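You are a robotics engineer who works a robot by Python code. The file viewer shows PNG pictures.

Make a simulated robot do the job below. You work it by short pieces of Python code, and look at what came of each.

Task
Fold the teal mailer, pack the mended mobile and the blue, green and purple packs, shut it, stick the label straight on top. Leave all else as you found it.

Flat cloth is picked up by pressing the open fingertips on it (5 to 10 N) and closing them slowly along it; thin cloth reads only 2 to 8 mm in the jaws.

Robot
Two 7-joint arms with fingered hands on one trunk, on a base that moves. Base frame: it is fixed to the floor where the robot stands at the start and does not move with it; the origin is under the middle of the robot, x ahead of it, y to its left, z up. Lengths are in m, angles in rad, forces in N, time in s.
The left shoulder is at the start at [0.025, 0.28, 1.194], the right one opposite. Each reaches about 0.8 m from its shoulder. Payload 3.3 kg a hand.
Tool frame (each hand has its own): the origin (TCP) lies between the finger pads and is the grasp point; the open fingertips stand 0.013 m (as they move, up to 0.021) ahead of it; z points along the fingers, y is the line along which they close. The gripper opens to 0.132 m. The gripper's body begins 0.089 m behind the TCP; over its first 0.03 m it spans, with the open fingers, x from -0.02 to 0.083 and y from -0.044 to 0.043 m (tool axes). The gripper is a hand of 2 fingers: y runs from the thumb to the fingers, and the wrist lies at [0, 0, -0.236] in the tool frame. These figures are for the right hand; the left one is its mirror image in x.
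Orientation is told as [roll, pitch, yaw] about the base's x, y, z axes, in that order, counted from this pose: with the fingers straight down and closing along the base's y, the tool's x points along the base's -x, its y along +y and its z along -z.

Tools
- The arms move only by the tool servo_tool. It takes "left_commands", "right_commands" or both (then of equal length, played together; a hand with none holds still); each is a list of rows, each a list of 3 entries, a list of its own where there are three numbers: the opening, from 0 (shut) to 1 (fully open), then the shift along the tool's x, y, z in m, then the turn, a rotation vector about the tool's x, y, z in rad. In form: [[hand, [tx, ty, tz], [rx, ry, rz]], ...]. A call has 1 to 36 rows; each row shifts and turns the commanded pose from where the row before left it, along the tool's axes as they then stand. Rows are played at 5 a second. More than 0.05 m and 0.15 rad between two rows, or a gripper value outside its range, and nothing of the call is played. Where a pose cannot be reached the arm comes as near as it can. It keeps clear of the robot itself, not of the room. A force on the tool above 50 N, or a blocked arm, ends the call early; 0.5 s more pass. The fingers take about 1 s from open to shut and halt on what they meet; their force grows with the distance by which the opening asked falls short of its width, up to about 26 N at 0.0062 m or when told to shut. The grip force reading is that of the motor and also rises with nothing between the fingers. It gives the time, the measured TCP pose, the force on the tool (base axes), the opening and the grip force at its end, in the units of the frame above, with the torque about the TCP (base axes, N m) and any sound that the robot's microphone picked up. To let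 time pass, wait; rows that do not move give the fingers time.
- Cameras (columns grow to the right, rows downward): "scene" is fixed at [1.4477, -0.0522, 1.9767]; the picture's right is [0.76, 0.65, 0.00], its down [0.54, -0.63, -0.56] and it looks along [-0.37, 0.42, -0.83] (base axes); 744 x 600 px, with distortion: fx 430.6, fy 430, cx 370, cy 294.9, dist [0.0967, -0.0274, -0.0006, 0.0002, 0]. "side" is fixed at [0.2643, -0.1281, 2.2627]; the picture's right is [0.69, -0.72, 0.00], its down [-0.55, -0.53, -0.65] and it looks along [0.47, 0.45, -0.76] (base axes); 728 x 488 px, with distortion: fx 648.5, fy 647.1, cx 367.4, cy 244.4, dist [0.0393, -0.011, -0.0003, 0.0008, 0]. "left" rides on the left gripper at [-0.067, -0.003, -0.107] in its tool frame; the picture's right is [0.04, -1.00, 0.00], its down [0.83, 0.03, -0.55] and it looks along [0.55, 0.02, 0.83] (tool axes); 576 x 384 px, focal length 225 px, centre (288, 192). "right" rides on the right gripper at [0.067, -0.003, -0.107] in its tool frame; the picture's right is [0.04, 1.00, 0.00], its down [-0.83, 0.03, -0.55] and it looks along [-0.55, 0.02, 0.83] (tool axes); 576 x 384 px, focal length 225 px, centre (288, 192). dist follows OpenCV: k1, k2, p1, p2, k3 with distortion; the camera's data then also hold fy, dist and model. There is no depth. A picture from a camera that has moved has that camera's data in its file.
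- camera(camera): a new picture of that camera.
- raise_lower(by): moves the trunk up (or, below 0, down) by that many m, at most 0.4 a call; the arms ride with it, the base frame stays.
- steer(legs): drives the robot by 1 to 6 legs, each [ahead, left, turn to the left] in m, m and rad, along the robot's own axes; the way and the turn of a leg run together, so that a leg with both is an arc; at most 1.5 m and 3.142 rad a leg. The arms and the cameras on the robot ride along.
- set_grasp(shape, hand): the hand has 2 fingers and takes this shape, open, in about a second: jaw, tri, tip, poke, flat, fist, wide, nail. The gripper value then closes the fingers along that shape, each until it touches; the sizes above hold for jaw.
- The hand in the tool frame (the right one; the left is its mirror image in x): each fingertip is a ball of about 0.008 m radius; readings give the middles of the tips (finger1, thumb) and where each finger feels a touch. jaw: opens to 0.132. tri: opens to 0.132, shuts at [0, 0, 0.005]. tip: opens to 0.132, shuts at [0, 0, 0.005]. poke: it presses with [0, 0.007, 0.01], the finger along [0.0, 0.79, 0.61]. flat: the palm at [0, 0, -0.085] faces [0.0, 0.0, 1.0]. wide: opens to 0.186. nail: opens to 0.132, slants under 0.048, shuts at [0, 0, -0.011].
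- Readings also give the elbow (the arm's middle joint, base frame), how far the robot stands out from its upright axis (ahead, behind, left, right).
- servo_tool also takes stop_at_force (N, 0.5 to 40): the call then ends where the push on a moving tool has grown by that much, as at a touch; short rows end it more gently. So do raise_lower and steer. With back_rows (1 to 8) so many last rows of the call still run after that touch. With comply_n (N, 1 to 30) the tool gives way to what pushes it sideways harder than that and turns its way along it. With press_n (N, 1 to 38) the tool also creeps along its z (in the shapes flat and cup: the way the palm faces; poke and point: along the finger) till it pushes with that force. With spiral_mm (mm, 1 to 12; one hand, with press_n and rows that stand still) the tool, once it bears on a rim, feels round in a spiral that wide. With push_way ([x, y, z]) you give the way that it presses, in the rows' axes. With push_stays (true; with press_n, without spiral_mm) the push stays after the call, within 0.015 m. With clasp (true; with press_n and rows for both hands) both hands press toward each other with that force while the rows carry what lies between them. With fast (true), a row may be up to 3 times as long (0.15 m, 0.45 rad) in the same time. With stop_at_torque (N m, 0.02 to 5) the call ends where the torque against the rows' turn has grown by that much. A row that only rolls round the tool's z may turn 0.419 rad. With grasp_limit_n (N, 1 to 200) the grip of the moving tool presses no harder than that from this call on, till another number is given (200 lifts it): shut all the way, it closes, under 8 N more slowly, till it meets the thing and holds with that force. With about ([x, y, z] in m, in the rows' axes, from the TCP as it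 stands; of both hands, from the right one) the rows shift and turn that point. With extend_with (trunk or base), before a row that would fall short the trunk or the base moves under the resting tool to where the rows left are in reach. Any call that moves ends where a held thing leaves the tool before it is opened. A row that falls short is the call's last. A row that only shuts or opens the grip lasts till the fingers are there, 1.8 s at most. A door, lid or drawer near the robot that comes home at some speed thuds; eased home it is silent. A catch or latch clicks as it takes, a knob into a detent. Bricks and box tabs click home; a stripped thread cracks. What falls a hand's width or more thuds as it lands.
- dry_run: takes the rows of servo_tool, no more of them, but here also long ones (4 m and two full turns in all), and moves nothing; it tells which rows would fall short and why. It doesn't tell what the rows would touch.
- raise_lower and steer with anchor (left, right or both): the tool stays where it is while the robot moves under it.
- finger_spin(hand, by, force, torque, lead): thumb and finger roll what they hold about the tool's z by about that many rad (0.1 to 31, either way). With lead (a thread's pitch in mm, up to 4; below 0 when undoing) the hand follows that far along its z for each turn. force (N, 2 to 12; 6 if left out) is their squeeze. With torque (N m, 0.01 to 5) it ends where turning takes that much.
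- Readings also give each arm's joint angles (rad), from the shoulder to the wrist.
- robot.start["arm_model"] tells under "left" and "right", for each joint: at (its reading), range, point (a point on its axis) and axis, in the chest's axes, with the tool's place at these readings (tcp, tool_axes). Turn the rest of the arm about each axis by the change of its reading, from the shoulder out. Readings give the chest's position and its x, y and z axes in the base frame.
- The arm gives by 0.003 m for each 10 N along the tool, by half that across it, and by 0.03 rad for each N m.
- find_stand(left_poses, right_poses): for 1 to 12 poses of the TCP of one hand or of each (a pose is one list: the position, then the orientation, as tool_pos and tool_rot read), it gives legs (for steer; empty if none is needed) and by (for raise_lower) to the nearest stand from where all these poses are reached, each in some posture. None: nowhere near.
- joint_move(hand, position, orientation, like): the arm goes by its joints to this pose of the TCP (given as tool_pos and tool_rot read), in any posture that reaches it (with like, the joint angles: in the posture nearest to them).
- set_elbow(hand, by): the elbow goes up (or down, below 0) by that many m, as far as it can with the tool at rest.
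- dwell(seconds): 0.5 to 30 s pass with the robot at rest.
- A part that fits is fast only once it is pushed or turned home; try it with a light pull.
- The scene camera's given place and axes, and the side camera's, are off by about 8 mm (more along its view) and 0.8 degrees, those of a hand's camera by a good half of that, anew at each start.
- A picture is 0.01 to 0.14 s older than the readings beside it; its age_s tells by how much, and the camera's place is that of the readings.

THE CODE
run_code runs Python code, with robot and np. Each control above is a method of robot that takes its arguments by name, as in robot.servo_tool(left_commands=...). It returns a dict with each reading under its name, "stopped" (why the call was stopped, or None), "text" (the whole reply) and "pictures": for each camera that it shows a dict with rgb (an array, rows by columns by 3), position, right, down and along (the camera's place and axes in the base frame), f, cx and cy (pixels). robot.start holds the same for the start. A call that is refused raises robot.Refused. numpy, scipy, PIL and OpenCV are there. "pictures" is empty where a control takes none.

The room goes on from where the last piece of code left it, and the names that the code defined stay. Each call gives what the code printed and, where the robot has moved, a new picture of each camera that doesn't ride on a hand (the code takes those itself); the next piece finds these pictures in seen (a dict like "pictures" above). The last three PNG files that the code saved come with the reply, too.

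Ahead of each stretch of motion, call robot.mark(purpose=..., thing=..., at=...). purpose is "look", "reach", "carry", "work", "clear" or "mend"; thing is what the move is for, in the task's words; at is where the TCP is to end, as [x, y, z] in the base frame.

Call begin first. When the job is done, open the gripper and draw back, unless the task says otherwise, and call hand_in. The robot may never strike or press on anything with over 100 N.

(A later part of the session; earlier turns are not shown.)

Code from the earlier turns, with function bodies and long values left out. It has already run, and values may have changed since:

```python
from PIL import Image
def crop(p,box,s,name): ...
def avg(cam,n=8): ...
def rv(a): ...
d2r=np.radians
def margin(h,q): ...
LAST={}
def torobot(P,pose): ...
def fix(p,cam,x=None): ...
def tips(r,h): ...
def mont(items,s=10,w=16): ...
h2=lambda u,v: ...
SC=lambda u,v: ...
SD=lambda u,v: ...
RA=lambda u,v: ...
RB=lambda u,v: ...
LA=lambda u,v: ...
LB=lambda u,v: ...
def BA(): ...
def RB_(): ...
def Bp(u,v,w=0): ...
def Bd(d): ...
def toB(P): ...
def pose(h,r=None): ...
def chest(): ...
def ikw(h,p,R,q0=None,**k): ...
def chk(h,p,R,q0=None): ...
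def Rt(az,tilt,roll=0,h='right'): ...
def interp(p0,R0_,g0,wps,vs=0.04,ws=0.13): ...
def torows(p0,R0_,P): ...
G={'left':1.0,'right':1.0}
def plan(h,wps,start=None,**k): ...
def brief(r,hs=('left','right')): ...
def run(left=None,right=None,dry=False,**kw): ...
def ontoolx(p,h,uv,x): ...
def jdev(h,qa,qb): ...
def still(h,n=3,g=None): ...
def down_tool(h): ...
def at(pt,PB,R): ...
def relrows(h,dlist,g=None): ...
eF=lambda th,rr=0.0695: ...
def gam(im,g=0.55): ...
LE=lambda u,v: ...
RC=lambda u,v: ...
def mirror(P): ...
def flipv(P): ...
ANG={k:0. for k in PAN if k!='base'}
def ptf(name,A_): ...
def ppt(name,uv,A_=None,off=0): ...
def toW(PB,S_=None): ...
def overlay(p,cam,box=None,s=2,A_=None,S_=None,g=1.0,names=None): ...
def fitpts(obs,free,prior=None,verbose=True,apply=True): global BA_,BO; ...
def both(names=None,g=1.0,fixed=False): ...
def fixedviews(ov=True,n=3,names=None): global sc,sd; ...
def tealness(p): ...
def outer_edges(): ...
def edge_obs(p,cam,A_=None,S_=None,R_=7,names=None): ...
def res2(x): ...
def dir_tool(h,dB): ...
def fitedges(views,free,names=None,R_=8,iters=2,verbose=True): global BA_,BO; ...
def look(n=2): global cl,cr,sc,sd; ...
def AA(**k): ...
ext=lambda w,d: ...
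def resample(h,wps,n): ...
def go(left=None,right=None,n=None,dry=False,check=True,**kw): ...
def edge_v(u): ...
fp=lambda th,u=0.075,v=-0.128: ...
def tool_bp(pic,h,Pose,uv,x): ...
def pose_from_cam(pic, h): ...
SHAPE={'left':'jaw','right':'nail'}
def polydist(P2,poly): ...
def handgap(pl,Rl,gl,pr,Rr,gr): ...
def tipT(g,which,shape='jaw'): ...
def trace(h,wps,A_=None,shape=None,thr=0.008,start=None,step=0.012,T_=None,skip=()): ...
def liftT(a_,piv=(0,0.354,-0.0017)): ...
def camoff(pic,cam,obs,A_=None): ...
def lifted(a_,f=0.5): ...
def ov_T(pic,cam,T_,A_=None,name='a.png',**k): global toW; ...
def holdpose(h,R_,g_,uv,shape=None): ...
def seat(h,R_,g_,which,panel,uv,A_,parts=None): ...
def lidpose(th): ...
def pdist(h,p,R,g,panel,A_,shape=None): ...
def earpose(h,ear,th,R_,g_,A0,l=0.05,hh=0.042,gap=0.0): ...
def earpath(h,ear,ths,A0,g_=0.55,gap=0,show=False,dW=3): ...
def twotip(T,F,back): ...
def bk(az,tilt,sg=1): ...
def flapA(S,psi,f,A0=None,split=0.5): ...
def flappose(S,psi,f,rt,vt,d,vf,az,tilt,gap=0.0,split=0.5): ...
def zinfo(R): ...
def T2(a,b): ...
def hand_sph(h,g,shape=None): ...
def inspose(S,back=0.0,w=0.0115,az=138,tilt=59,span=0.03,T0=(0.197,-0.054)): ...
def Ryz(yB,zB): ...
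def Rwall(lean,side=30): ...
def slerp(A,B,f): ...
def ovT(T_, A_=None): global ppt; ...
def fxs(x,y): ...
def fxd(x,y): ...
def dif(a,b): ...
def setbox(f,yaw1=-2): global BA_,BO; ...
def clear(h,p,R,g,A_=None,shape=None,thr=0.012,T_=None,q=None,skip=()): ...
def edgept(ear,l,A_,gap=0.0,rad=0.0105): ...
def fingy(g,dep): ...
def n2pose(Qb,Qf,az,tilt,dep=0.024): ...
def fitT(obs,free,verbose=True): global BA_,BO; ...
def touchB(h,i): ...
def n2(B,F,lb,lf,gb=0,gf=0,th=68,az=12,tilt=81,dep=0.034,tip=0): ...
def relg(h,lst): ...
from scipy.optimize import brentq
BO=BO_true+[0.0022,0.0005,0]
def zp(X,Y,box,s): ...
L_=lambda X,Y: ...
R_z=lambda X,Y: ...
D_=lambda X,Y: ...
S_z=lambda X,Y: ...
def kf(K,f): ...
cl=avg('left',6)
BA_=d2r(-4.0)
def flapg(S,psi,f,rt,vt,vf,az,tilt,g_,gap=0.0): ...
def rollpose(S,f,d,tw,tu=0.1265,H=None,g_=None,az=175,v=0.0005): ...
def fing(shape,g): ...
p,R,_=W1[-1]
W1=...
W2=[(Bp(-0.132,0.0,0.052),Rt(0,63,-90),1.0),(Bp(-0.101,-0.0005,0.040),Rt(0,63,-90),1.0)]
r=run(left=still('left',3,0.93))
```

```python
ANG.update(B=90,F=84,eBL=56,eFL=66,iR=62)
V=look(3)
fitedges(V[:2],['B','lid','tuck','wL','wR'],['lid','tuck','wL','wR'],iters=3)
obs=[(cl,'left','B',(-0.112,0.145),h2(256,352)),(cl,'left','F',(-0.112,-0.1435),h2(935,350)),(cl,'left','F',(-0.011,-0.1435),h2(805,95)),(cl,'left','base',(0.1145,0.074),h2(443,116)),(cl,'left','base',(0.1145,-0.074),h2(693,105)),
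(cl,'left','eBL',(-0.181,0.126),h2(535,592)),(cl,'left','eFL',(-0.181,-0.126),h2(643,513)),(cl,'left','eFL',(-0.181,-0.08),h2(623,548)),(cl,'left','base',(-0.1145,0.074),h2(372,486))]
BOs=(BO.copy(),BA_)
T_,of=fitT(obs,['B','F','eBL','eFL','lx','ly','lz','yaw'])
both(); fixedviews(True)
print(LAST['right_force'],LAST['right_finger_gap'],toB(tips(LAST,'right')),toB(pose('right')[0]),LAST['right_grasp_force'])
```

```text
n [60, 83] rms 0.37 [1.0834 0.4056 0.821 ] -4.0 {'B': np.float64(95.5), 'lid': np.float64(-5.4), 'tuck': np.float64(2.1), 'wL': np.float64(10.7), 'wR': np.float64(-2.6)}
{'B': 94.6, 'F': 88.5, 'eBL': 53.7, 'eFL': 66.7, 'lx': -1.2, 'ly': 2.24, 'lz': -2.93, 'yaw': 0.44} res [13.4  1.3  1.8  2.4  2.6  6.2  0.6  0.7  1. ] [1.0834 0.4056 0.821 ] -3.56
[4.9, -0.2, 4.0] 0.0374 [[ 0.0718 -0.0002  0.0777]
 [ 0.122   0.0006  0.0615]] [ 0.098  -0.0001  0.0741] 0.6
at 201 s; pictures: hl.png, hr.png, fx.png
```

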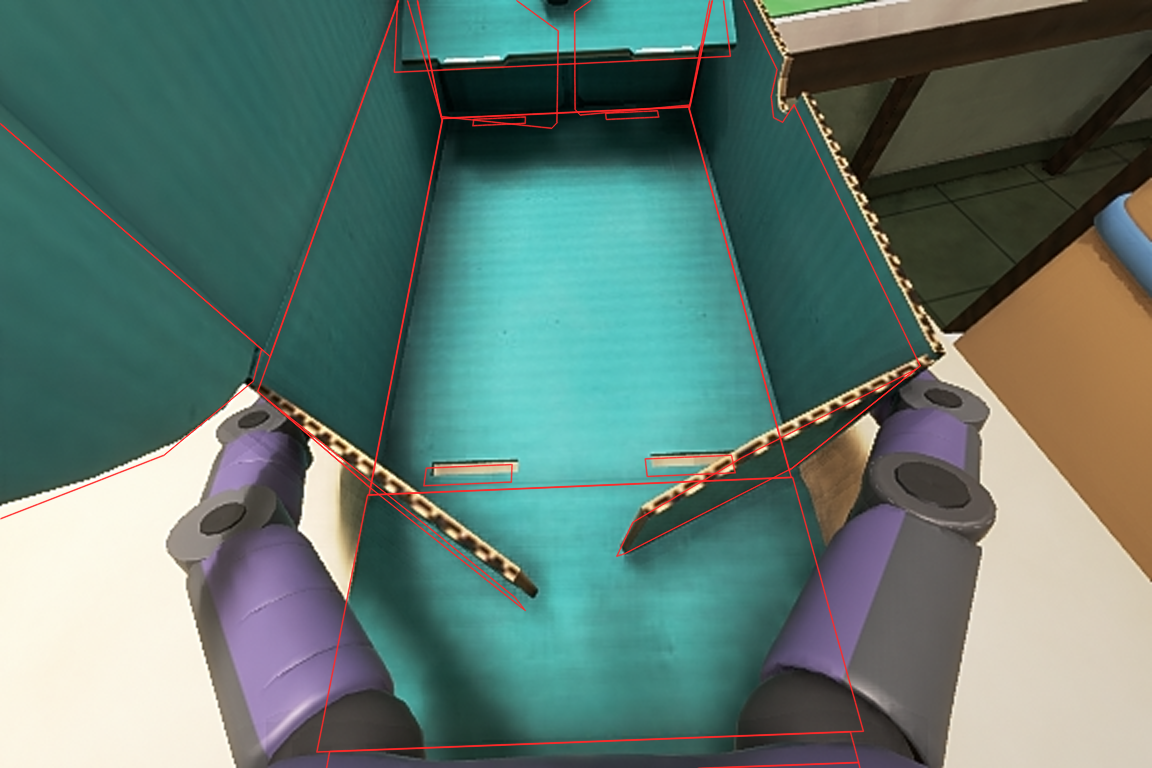

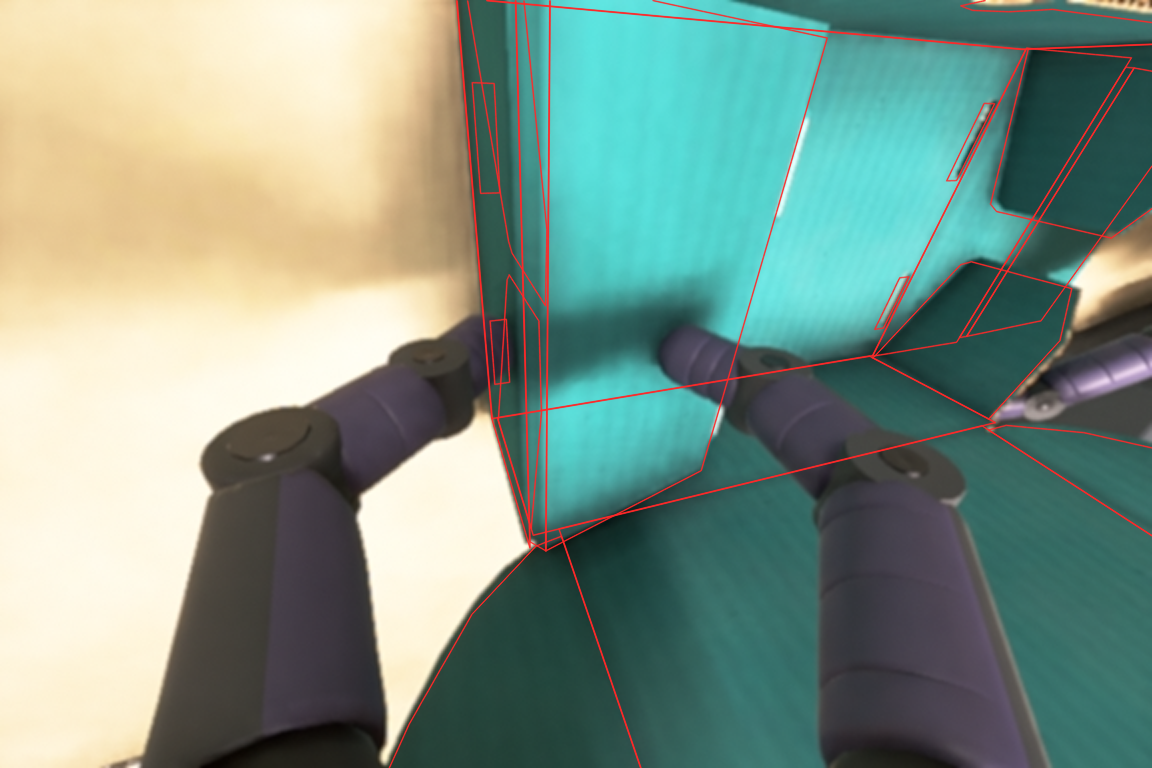

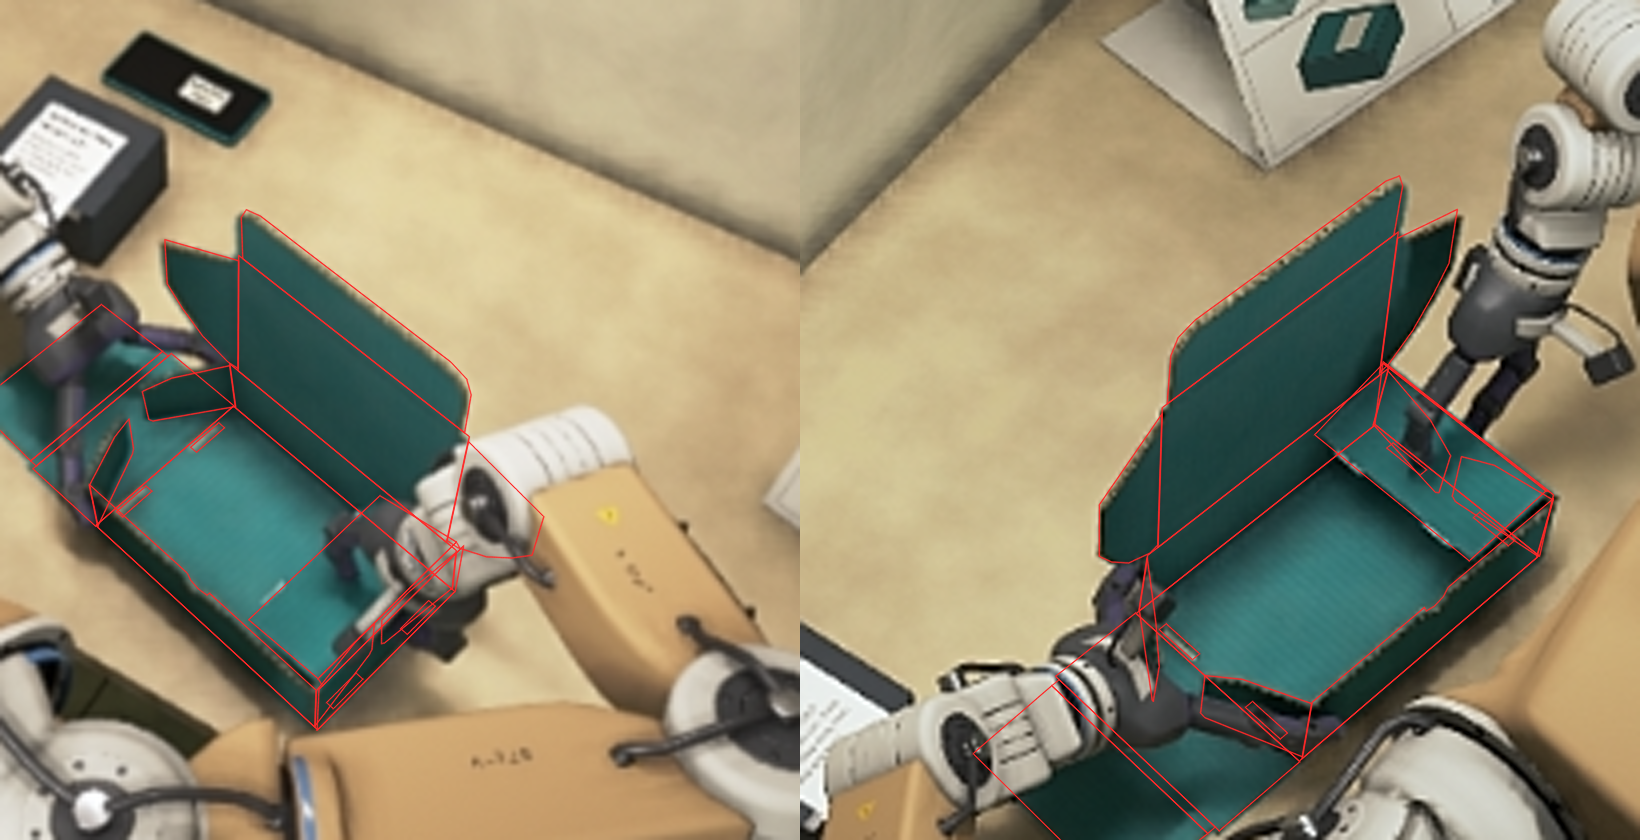

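```python
BA_=d2r(-3.8); ANG.update(B=92.5,F=87.5,lid=-2.5,eBR=92,eFR=92)
P=[]
for f,d,tw,tu,g_,az in ((110,.038,0,.1245,0.285,172),(121,.0405,0,.125,0.285,168),(132,.043,0,.125,0.285,165),(142,.046,0,.125,0.285,162),(152,.048,0,.125,0.245,160)):
    w,F,tw=rollpose('R',f,d,tw,tu,g_=g_,az=az); P.append(w); print(f,toB(w[0]).round(4),zinfo(w[1]),round(w[2],3),F.round(4),round(tw,4),clear('right',*w,flapA('R',90,f),thr=0.015,skip=('oR','iR','sR','eBR','eFR')))
rows=torows(*pose('right'),P); print([round(float(np.linalg.norm(x[2])),3) for x in rows])
```

```text
110 [0.0984 0.0003 0.0718] az 163 tilt 9 0.285 [0.0706 0.0714] 0.0623 {}
121 [0.0974 0.0001 0.0675] az 90 tilt 4 0.285 [0.0698 0.0625] 0.0625 {}
132 [0.0986 0.     0.0546] az 145 tilt 9 0.285 [0.0709 0.0533] 0.0461 {}
142 [ 0.1007 -0.      0.0405] az 161 tilt 19 0.285 [0.0732 0.0444] 0.0272 {}
152 [ 0.1029 -0.0001  0.0341] az 158 tilt 18 0.245 [0.0779 0.0366] 0.022 {'ttip-table': 15}
[0.148, 0.169, 0.133, 0.19, 0.024]
at 201 s; pictures: none, as the robot has not moved
```

```python
def rollg(S,f,g_,tilt,tu=0.125,az=165):
    span=2*(0.0085+0.066*g_); Fu=tu-span*np.cos(d2r(tilt))
    d=brentq(lambda d:rollpose(S,f,d,0.03,tu)[1][0]-Fu,0.0,0.2); F=rollpose(S,f,d,0.03,tu)[1]
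    w=rollpose(S,f,d,F[1]-span*np.sin(d2r(tilt)),tu,az=az)[0]; return (w[0],w[1],g_),d
P=[]
for f,g_,tl,az in ((110,.305,17,172),(121,.305,16,169),(132,.305,15,166),(143,.272,13,163),(153,.235,11,160)):
    w,d=rollg('R',f,g_,tl,az=az); P.append(w); print(f,toB(w[0]).round(4),zinfo(w[1]),g_,round(d,4),clear('right',*w,flapA('R',90,f),thr=0.015,skip=('oR','iR','sR','eBR','eFR')))
rows=torows(*pose('right'),P); print([round(float(np.linalg.norm(x[2])),3) for x in rows])
robot.mark(purpose='work',thing='teal mailer: roll the right inner wall in',at=P[-1][0].tolist())
r=run(right=rows+still('right',1,P[-1][2]),stop_at_force=16)
print(LAST['left_force'],LAST['right_touch'],r.get('sound'))
ANG.update(oR=90,sR=75,iR=78)
V=look(); both(); fixedviews(False)
```

```text
110 [0.0991 0.0003 0.0677] az 170 tilt 17 0.305 0.0384 {}
121 [0.0989 0.0002 0.0596] az 166 tilt 16 0.305 0.0403 {}
132 [0.0986 0.0001 0.0497] az 162 tilt 15 0.305 0.0446 {}
143 [ 0.1003 -0.      0.0423] az 155 tilt 14 0.272 0.0464 {}
153 [ 0.1024 -0.0001  0.035 ] az 148 tilt 12 0.235 0.0494 {}
[0.023, 0.025, 0.025, 0.039, 0.039]
t 202.8 stopped: None {'left_touch': [[-0.002, 0.0773, -0.0221], [-0.0031, -0.0784, -0.0234]], 'right_touch': [[0.0, 0.0071, 0.0027], [-0.0003, -0.0111, 0.0036]], "right joints allow a turn about the tool's z of": [1.745, -4.363]}
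  right tcpB [0.1004 0.0013 0.0331] zB [-0.19  0.12 -0.98] F_B [3.9 0.1 1.2] gap 0.0238 gf 5.0 tipsB [[0.0863, 0.0014, 0.0338], [0.1165, 0.0017, 0.0274]] q [1.42, 0.6, -1.89, 1.95, -1.0, -0.33, 1.25]
[-3.1, 0.3, -0.6] [[0.0, 0.0071, 0.0027], [-0.0003, -0.0111, 0.0036]] None
at 204 s; pictures: scene, side, hl.png, hr.png, fx.png
```

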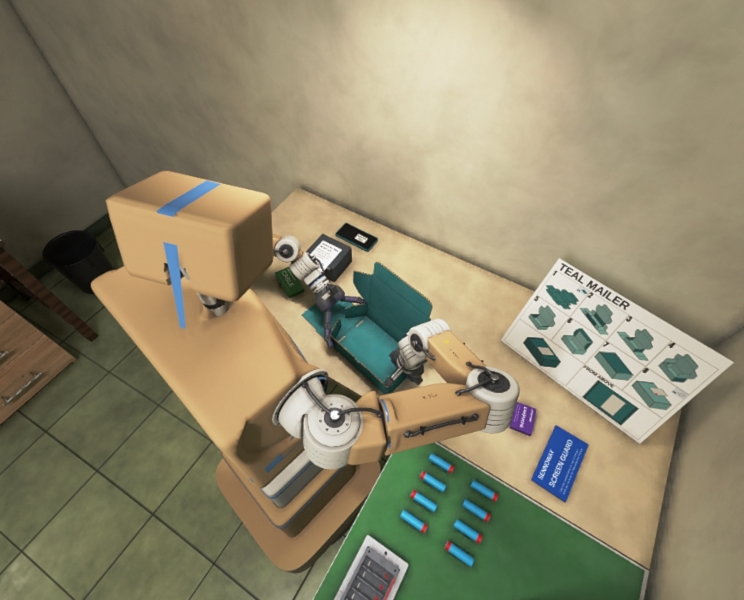

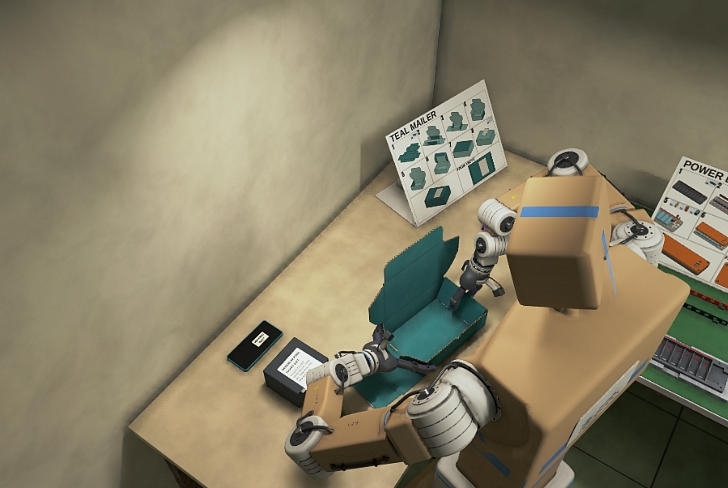

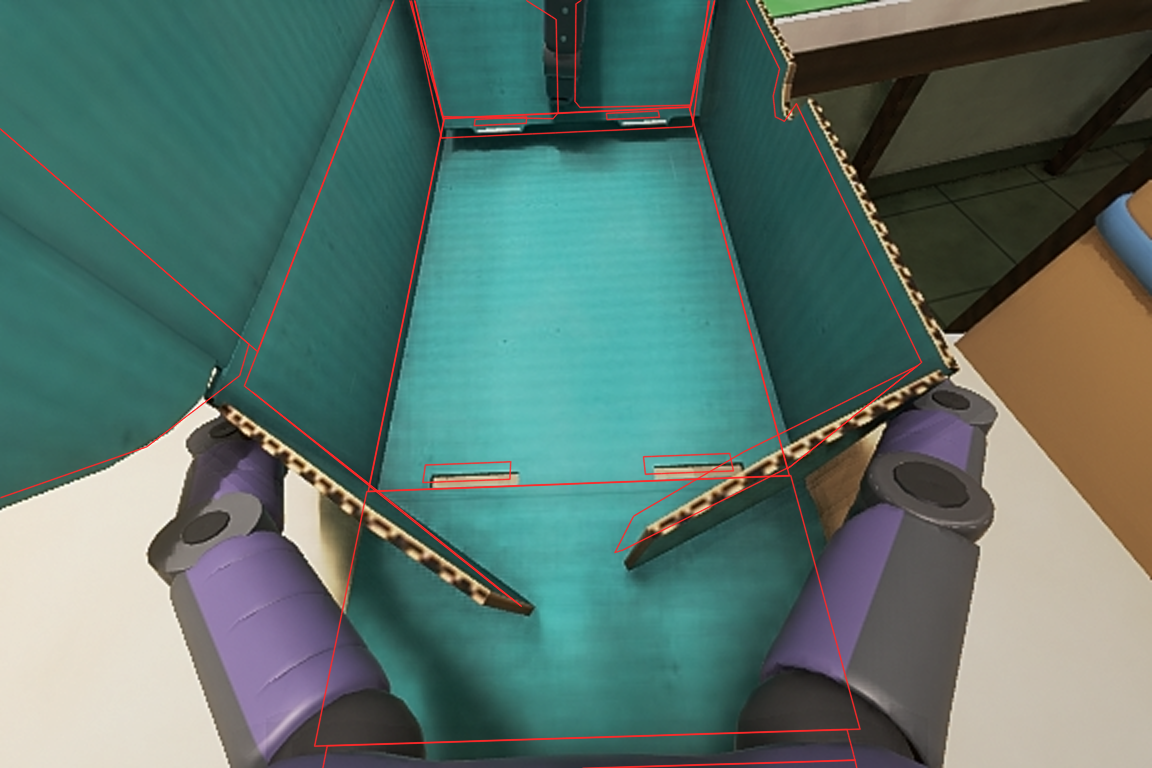

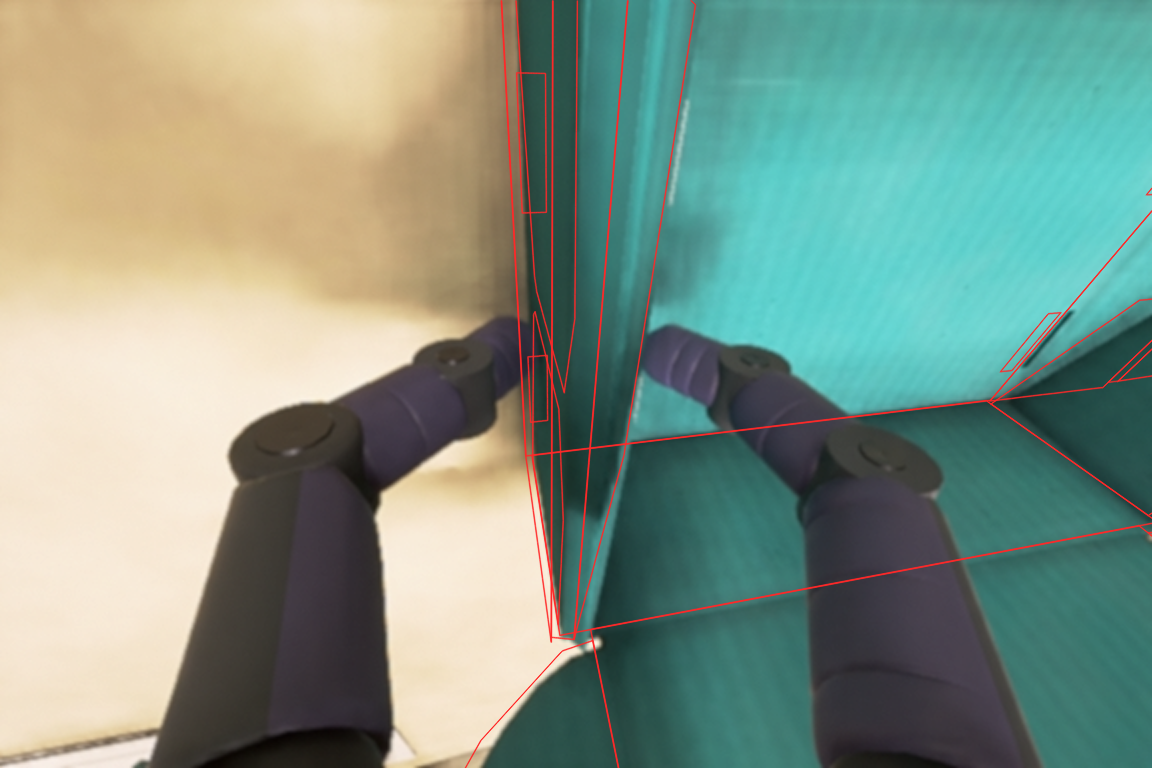

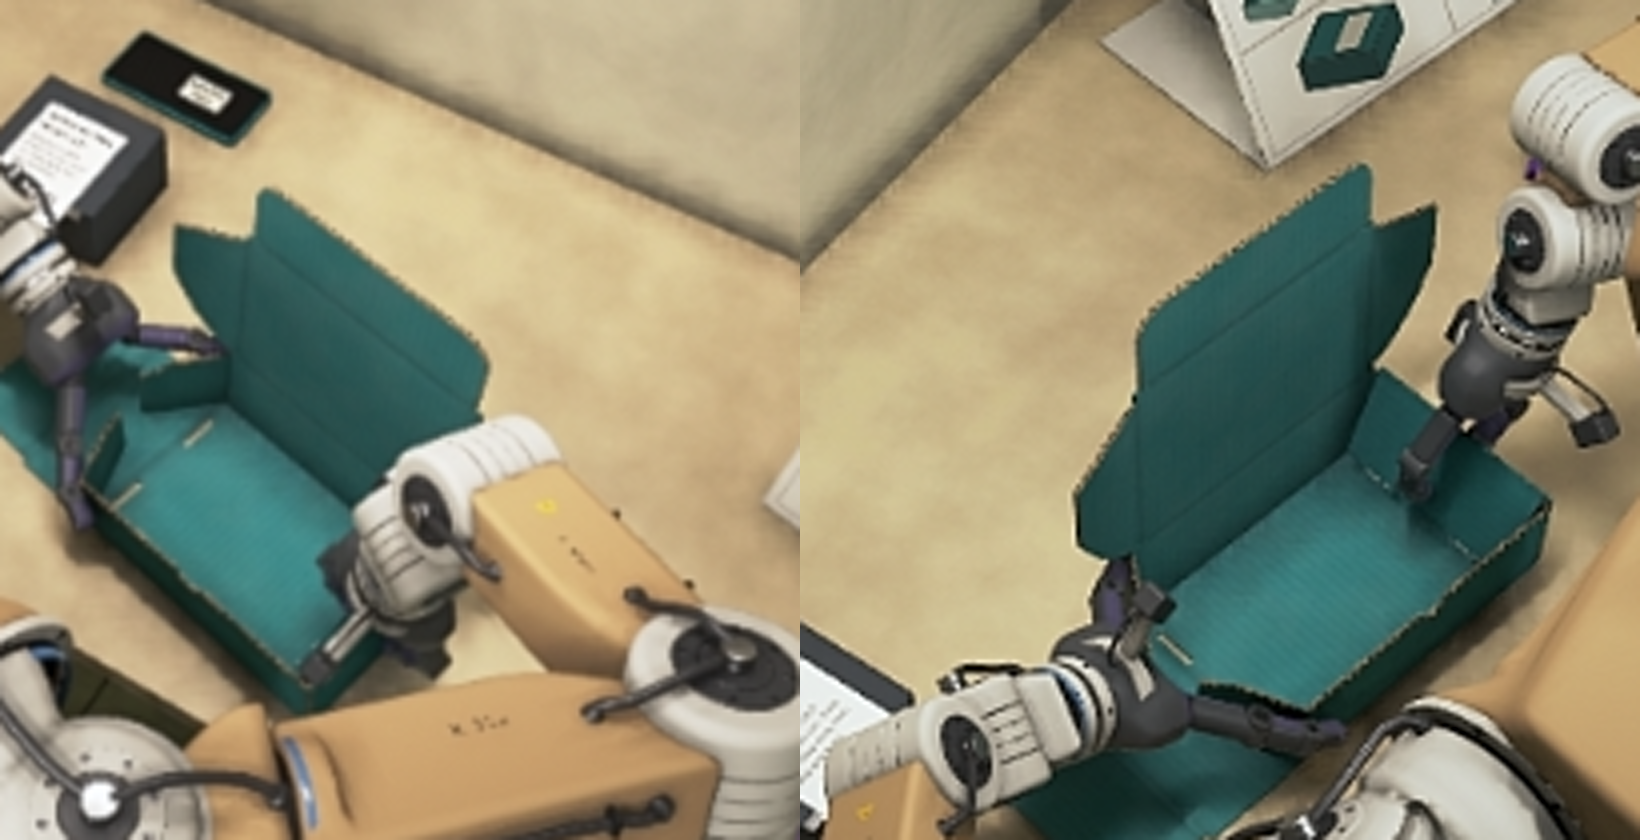

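```python
p0,R0_=pose('right'); pB=toB(p0)
Rend=twotip((0.1235,0.001,0.026),(0.098,0.001,0.0275),bk(160,20,1))[1]
P=[(Bp(*(pB+[0.003,0,-0.001])),slerp(R0_,Rend,0.35),0.13),(Bp(*(pB+[0.006,0,-0.002])),slerp(R0_,Rend,0.7),0.09),(Bp(*(pB+[0.008,0,-0.003])),Rend,0.02)]
print(zinfo(Rend),clear('right',*P[-1],flapA('R',90,178),thr=0.015,skip=('oR','iR','sR','eBR','eFR')))
robot.mark(purpose='work',thing='teal mailer: lock the right inner wall tabs',at=(P[-1][0]-[0,0,0.004]).tolist())
rows=torows(p0,R0_,P)
r=run(right=rows+still('right',3,0.02))
print([l for l in r['text'].split('\n') if 'sound' in l or 'click' in l or 'hear' in l])
ANG.update(oR=90,sR=85,iR=93)
V=look(); both(); fixedviews(False)
```

```text
az 115 tilt 7 {}
t 205.6 stopped: None {'left_mean force': [-1.21, 0.15, 0.08], 'left_touch': [[-0.0029, 0.077, -0.0215], [-0.0029, -0.0781, -0.0232]], 'right_mean force': [1.24, -0.16, 0.16], 'right_touch': [[0.0, 0.0031, 0.0011], [-0.0001, -0.0048, 0.002]], "right joints allow a turn about the tool's z of": [1.745, -4.538]}
  right tcpB [0.1064 0.0014 0.031 ] zB [-0.06  0.12 -0.99] F_B [ 0.7 -0.7  0.7] gap 0.0155 gf 26.0 tipsB [[0.0972, 0.0018, 0.0292], [0.1159, 0.0017, 0.0278]] q [1.44, 0.49, -1.92, 1.92, -1.13, -0.36, 1.37]
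[]
at 206 s; pictures: scene, side, hl.png, hr.png, fx.png
```

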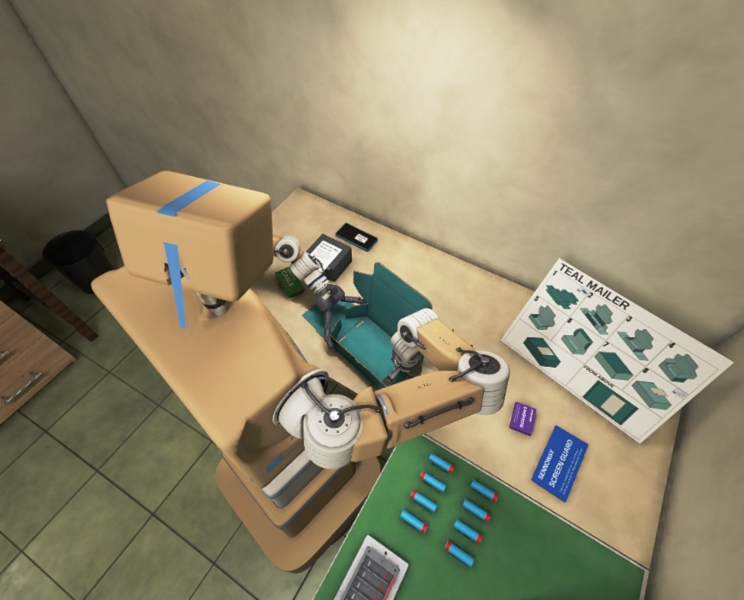

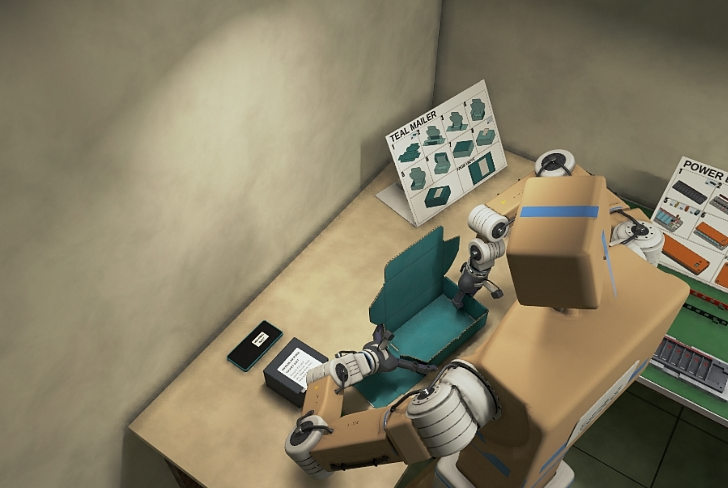

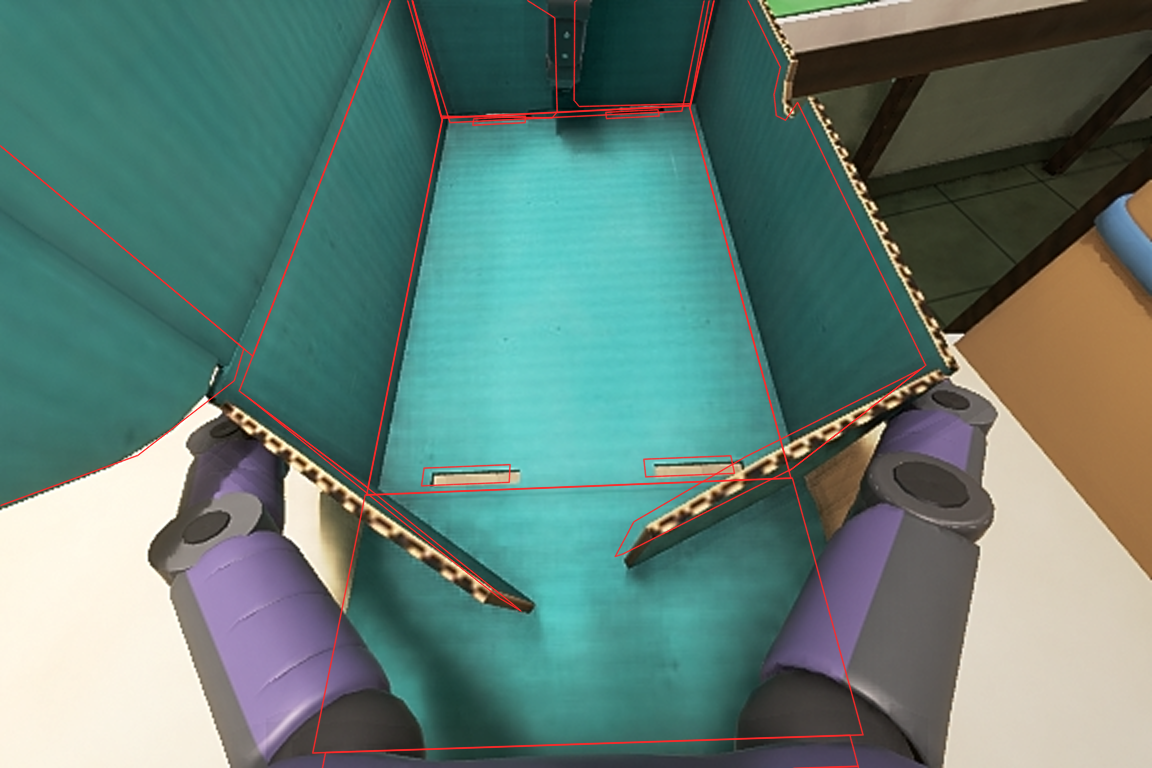

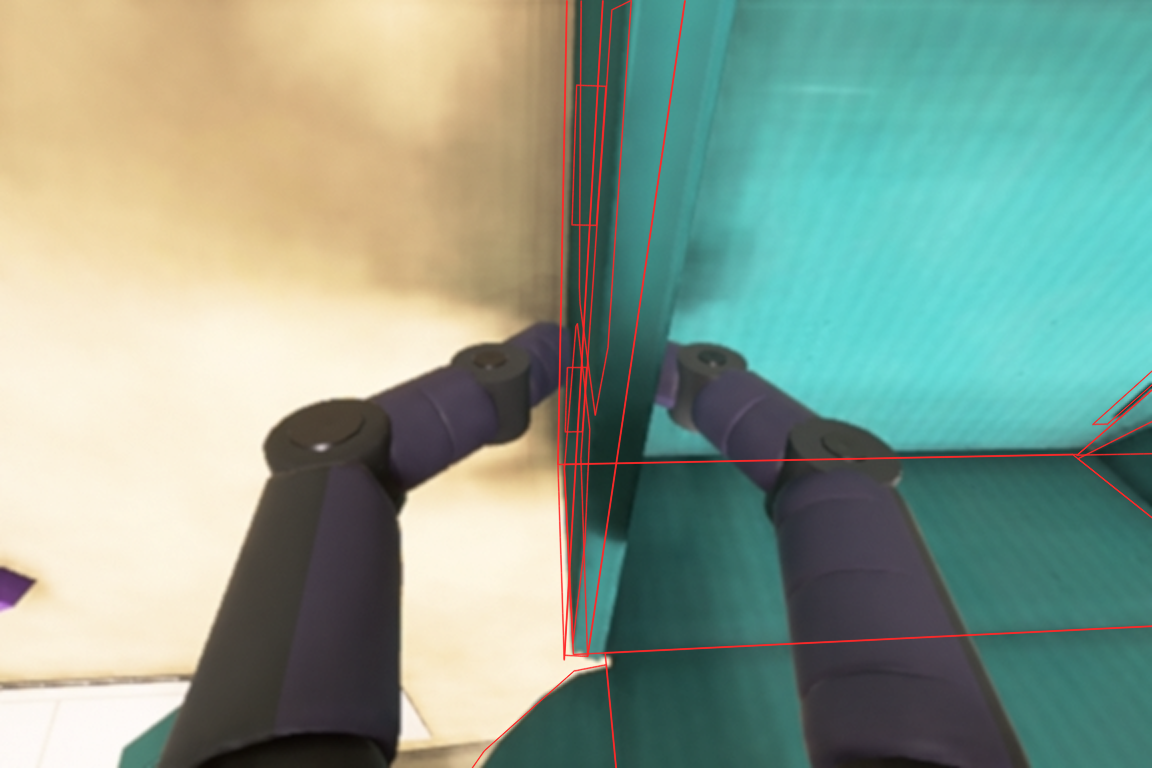

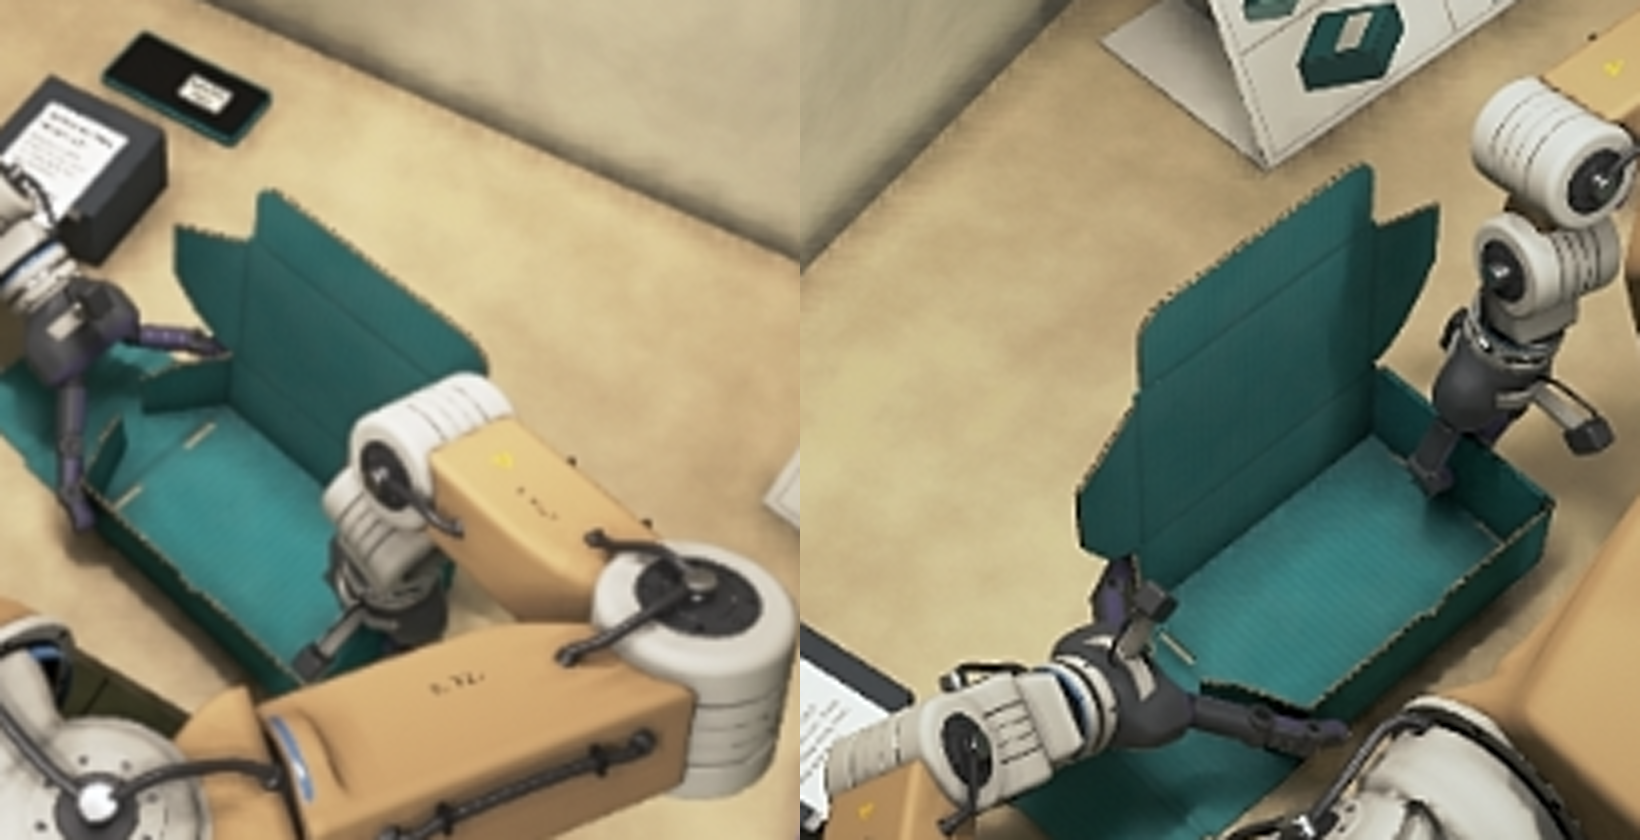

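```python
r=run(right=relrows('right',[(0,0,-0.003),(0,0,-0.006),(0,0,-0.008)])+still('right',2))
print(r['text'])
cl=avg('left',5); a=np.array(crop(cl,(205,0,365,80),8,'a.png')); Image.fromarray(gam(a,0.6)).save('a.png')
```

```text
t 206.6 stopped: None {'left_mean force': [-0.96, 0.51, -0.13], 'left_touch': [[-0.0032, 0.0767, -0.0223], [-0.0027, -0.0782, -0.0223]], 'right_mean force': [3.03, -0.04, 13.53], 'right_touch': [[-0.0003, 0.0037, 0.0013], [0.0003, -0.0053, 0.0025]], "right joints allow a turn about the tool's z of": [1.745, -4.538]}
  right tcpB [0.107  0.0003 0.0275] zB [-0.06  0.12 -0.99] F_B [ 3.8 -1.1 14.5] gap 0.0158 gf 25.6 tipsB [[0.0981, 0.0007, 0.0268], [0.1165, 0.0006, 0.0243]] q [1.44, 0.49, -1.92, 1.91, -1.13, -0.36, 1.36]
t: 206.6
left_tool_pos: [0.9838, 0.4114, 0.8613]
left_tool_rot: [-0.007, -1.102, -0.066]
left_force: [-0.2, 1.1, 0.0]
left_mean force: [-0.96, 0.51, -0.13]
left_torque: [0.01, -0.01, -0.01]
left_finger_gap: 0.163
left_grasp_force: 0.6
left_shape: wide
left_fingertips: [[0.0002, 0.0889, -0.0037], [0.0003, -0.0899, -0.0055]]
left_touch: [[-0.0032, 0.0767, -0.0223], [-0.0027, -0.0782, -0.0223]]
left_joint angles: [0.723, 0.583, -1.292, 1.503, -0.59, 0.262, 2.128]
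left_elbow: [0.5753, 0.2965, 1.0842]
right_tool_pos: [1.1901, 0.3988, 0.8485]
right_tool_rot: [0.062, -0.121, 1.494]
right_force: [3.7, -1.3, 14.5]
right_mean force: [3.03, -0.04, 13.53]
right_torque: [0.03, -0.04, 0.01]
right_finger_gap: 0.0158
right_grasp_force: 25.6
right_shape: jaw
right_fingertips: [[-0.0002, 0.0088, 0.0013], [0.0, -0.0097, 0.0026]]
right_touch: [[-0.0003, 0.0037, 0.0013], [0.0003, -0.0053, 0.0025]]
right_joint angles: [1.436, 0.49, -1.916, 1.908, -1.127, -0.365, 1.365]
right_elbow: [1.3922, 0.3264, 1.2245]
right joints allow a turn about the tool's z of: [1.745, -4.538]
trunk travel left (down, up): [-0.556, 0.205]
robot x, y, heading: [0.9781, 0.0697, 1.492]
stands out: [0.44, 0.304, 0.49, 0.459]
chest position: [0.9753, 0.0757, 1.274]
chest axes: [[0.0779, 0.9969, -0.0126], [-0.997, 0.0779, -0.0003], [0.0007, 0.0126, 0.9999]]
at 207 s; pictures: scene, side, a.png
```

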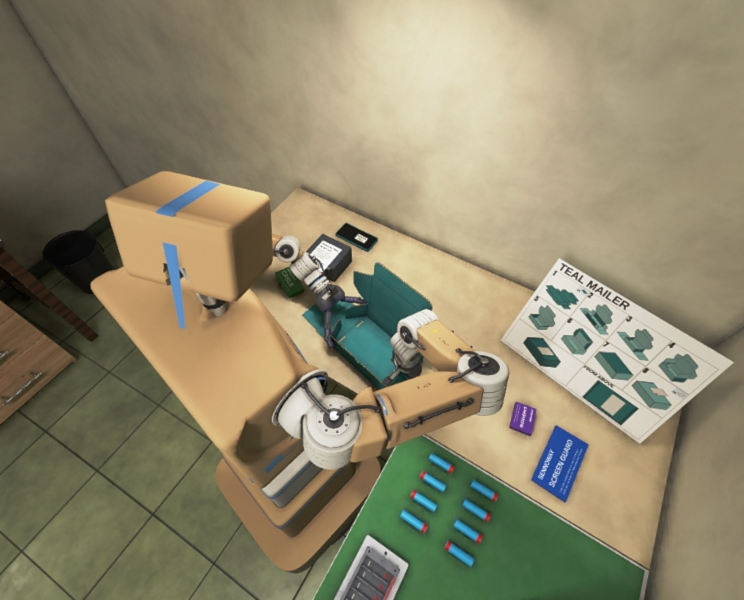

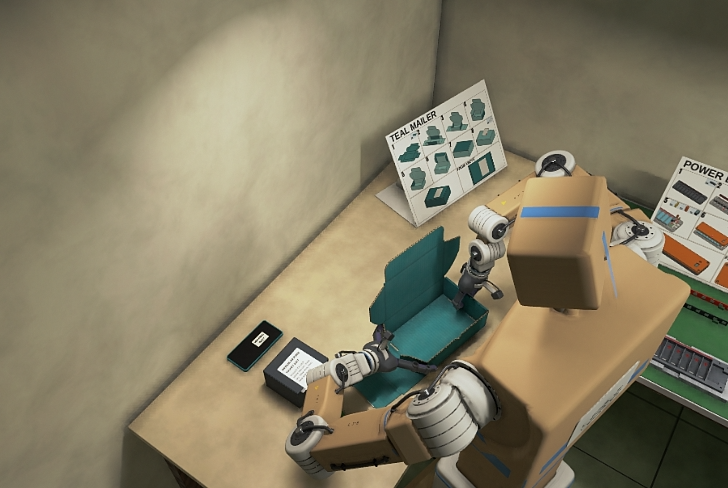

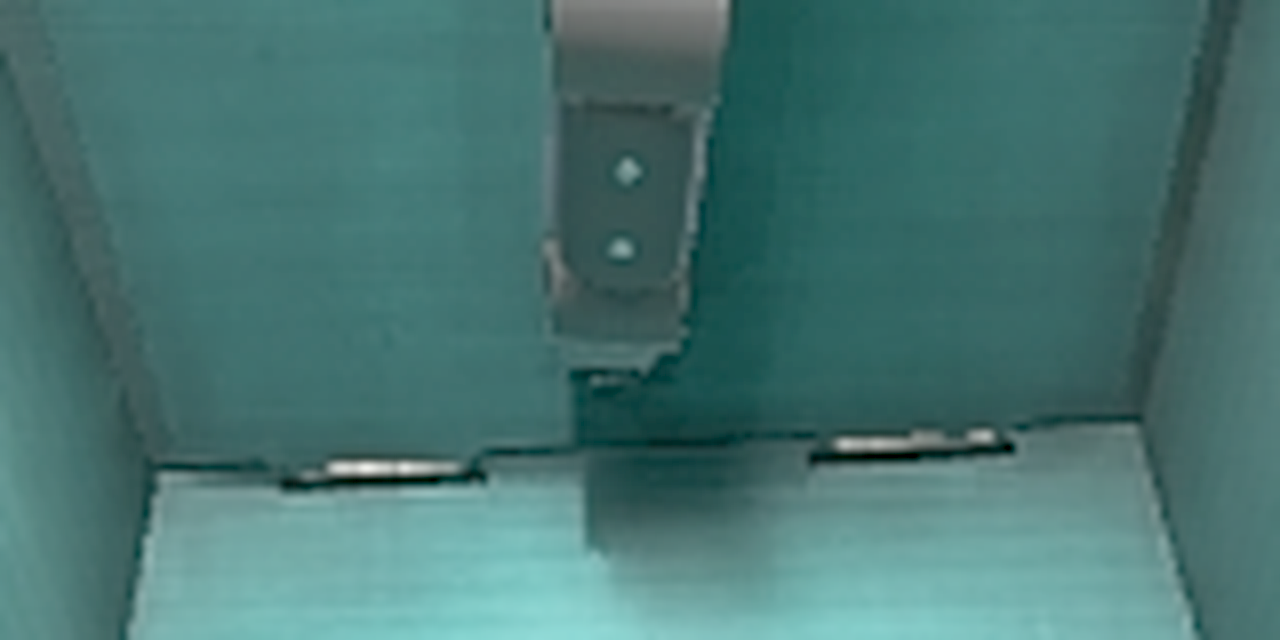

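```python
ANG.update(B=86,F=84,lid=-2,oR=90,sR=68,iR=112)
V=look(3)
fitedges(V[:2],['B','lid','tuck','x','yaw'],['lid','tuck','wL','wR'],iters=3)
BO=np.array([1.0834,0.4056,0.821])+Bd((-0.004,0,0)); BA_=d2r(-3.8)
print(touchB('right',0),touchB('right',1))
pr,Rr=pose('right')
for az,tl in ((3,70),(6,70),(3,74)):
    R=Rt(az,tl,-90); p=Bp(0.103,0.0,0.086); q,e=ikw('left',p,R,np.array(LAST['left_joint angles']))
    print(az,tl,np.round(q,2),'m %.2f e %.4f'%(margin('left',q),e),clear('left',p,R,0.43,shape='wide',q=q,thr=0.02),handgap(p,R,0.43,pr,Rr,0.02))
fixedviews(True)
```

```text
n [56, 86] rms 0.28 [1.0781 0.4056 0.821 ] -4.21 {'B': np.float64(90.6), 'lid': np.float64(-5.6), 'tuck': np.float64(1.1)}
[0.1071 0.0007 0.0265] [0.1161 0.0002 0.0247]
3 70 [ 0.74  0.07 -1.32  1.25 -0.42  0.07  2.2 ] m 0.47 e 0.0000 {'ftip-B': 19, 'ftip-lid': 17, 'f0-lid': 17, 'f1-lid': 15, 'f2-lid': 14, 'ttip-eFR': 6, 't0-eFR': 10, 'ftip-eBR': 10, 'f0-eBR': 15, 'ftip-wR': 17, 'f0-wR': 17, 'ftip-oR': 7, 'f0-oR': 13, 'ttip-oR': 4, 't0-oR': 10, 'ftip-sR': 1, 'f0-sR': 6, 'f1-sR': 18, 'ttip-sR': 0, 't0-sR': 4, 't1-sR': 14, 'ftip-iR': 1, 'f0-iR': 6, 'f1-iR': 18, 'ttip-iR': 1, 't0-iR': 4, 't1-iR': 14} ('t0', 'cam', 19)
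6 70 [ 0.7   0.09 -1.31  1.3  -0.38 -0.01  2.19] m 0.49 e 0.0000 {'ftip-B': 19, 'ftip-lid': 17, 'f0-lid': 17, 'f1-lid': 17, 'f2-lid': 16, 'ttip-eFR': 6, 't0-eFR': 9, 't1-eFR': 19, 'ftip-eBR': 11, 'f0-eBR': 16, 'ftip-wR': 17, 'f0-wR': 18, 'ftip-oR': 9, 'f0-oR': 15, 'ttip-oR': 4, 't0-oR': 8, 't1-oR': 19, 'ftip-sR': 2, 'f0-sR': 8, 'ttip-sR': 1, 't0-sR': 3, 't1-sR': 12, 'ftip-iR': 2, 'f0-iR': 8, 'f1-iR': 20, 'ttip-iR': 2, 't0-iR': 3, 't1-iR': 12} ('t1', 'cam', 18)
3 74 [ 0.71  0.07 -1.33  1.21 -0.37  0.16  2.16] m 0.47 e 0.0000 {'ftip-B': 19, 'f0-B': 20, 'ftip-lid': 17, 'f0-lid': 17, 'f1-lid': 15, 'f2-lid': 13, 'ttip-eFR': 6, 't0-eFR': 10, 't1-eFR': 20, 'ftip-eBR': 10, 'f0-eBR': 15, 'ftip-wR': 17, 'f0-wR': 17, 'ftip-oR': 7, 'f0-oR': 13, 'ttip-oR': 5, 't0-oR': 10, 'ftip-sR': 1, 'f0-sR': 6, 'f1-sR': 18, 'ttip-sR': 1, 't0-sR': 3, 't1-sR': 14, 'ftip-iR': 2, 'f0-iR': 6, 'f1-iR': 17, 'ttip-iR': 2, 't0-iR': 4, 't1-iR': 13} ('t0', 'cam', 19)
at 207 s; pictures: fx.png
```

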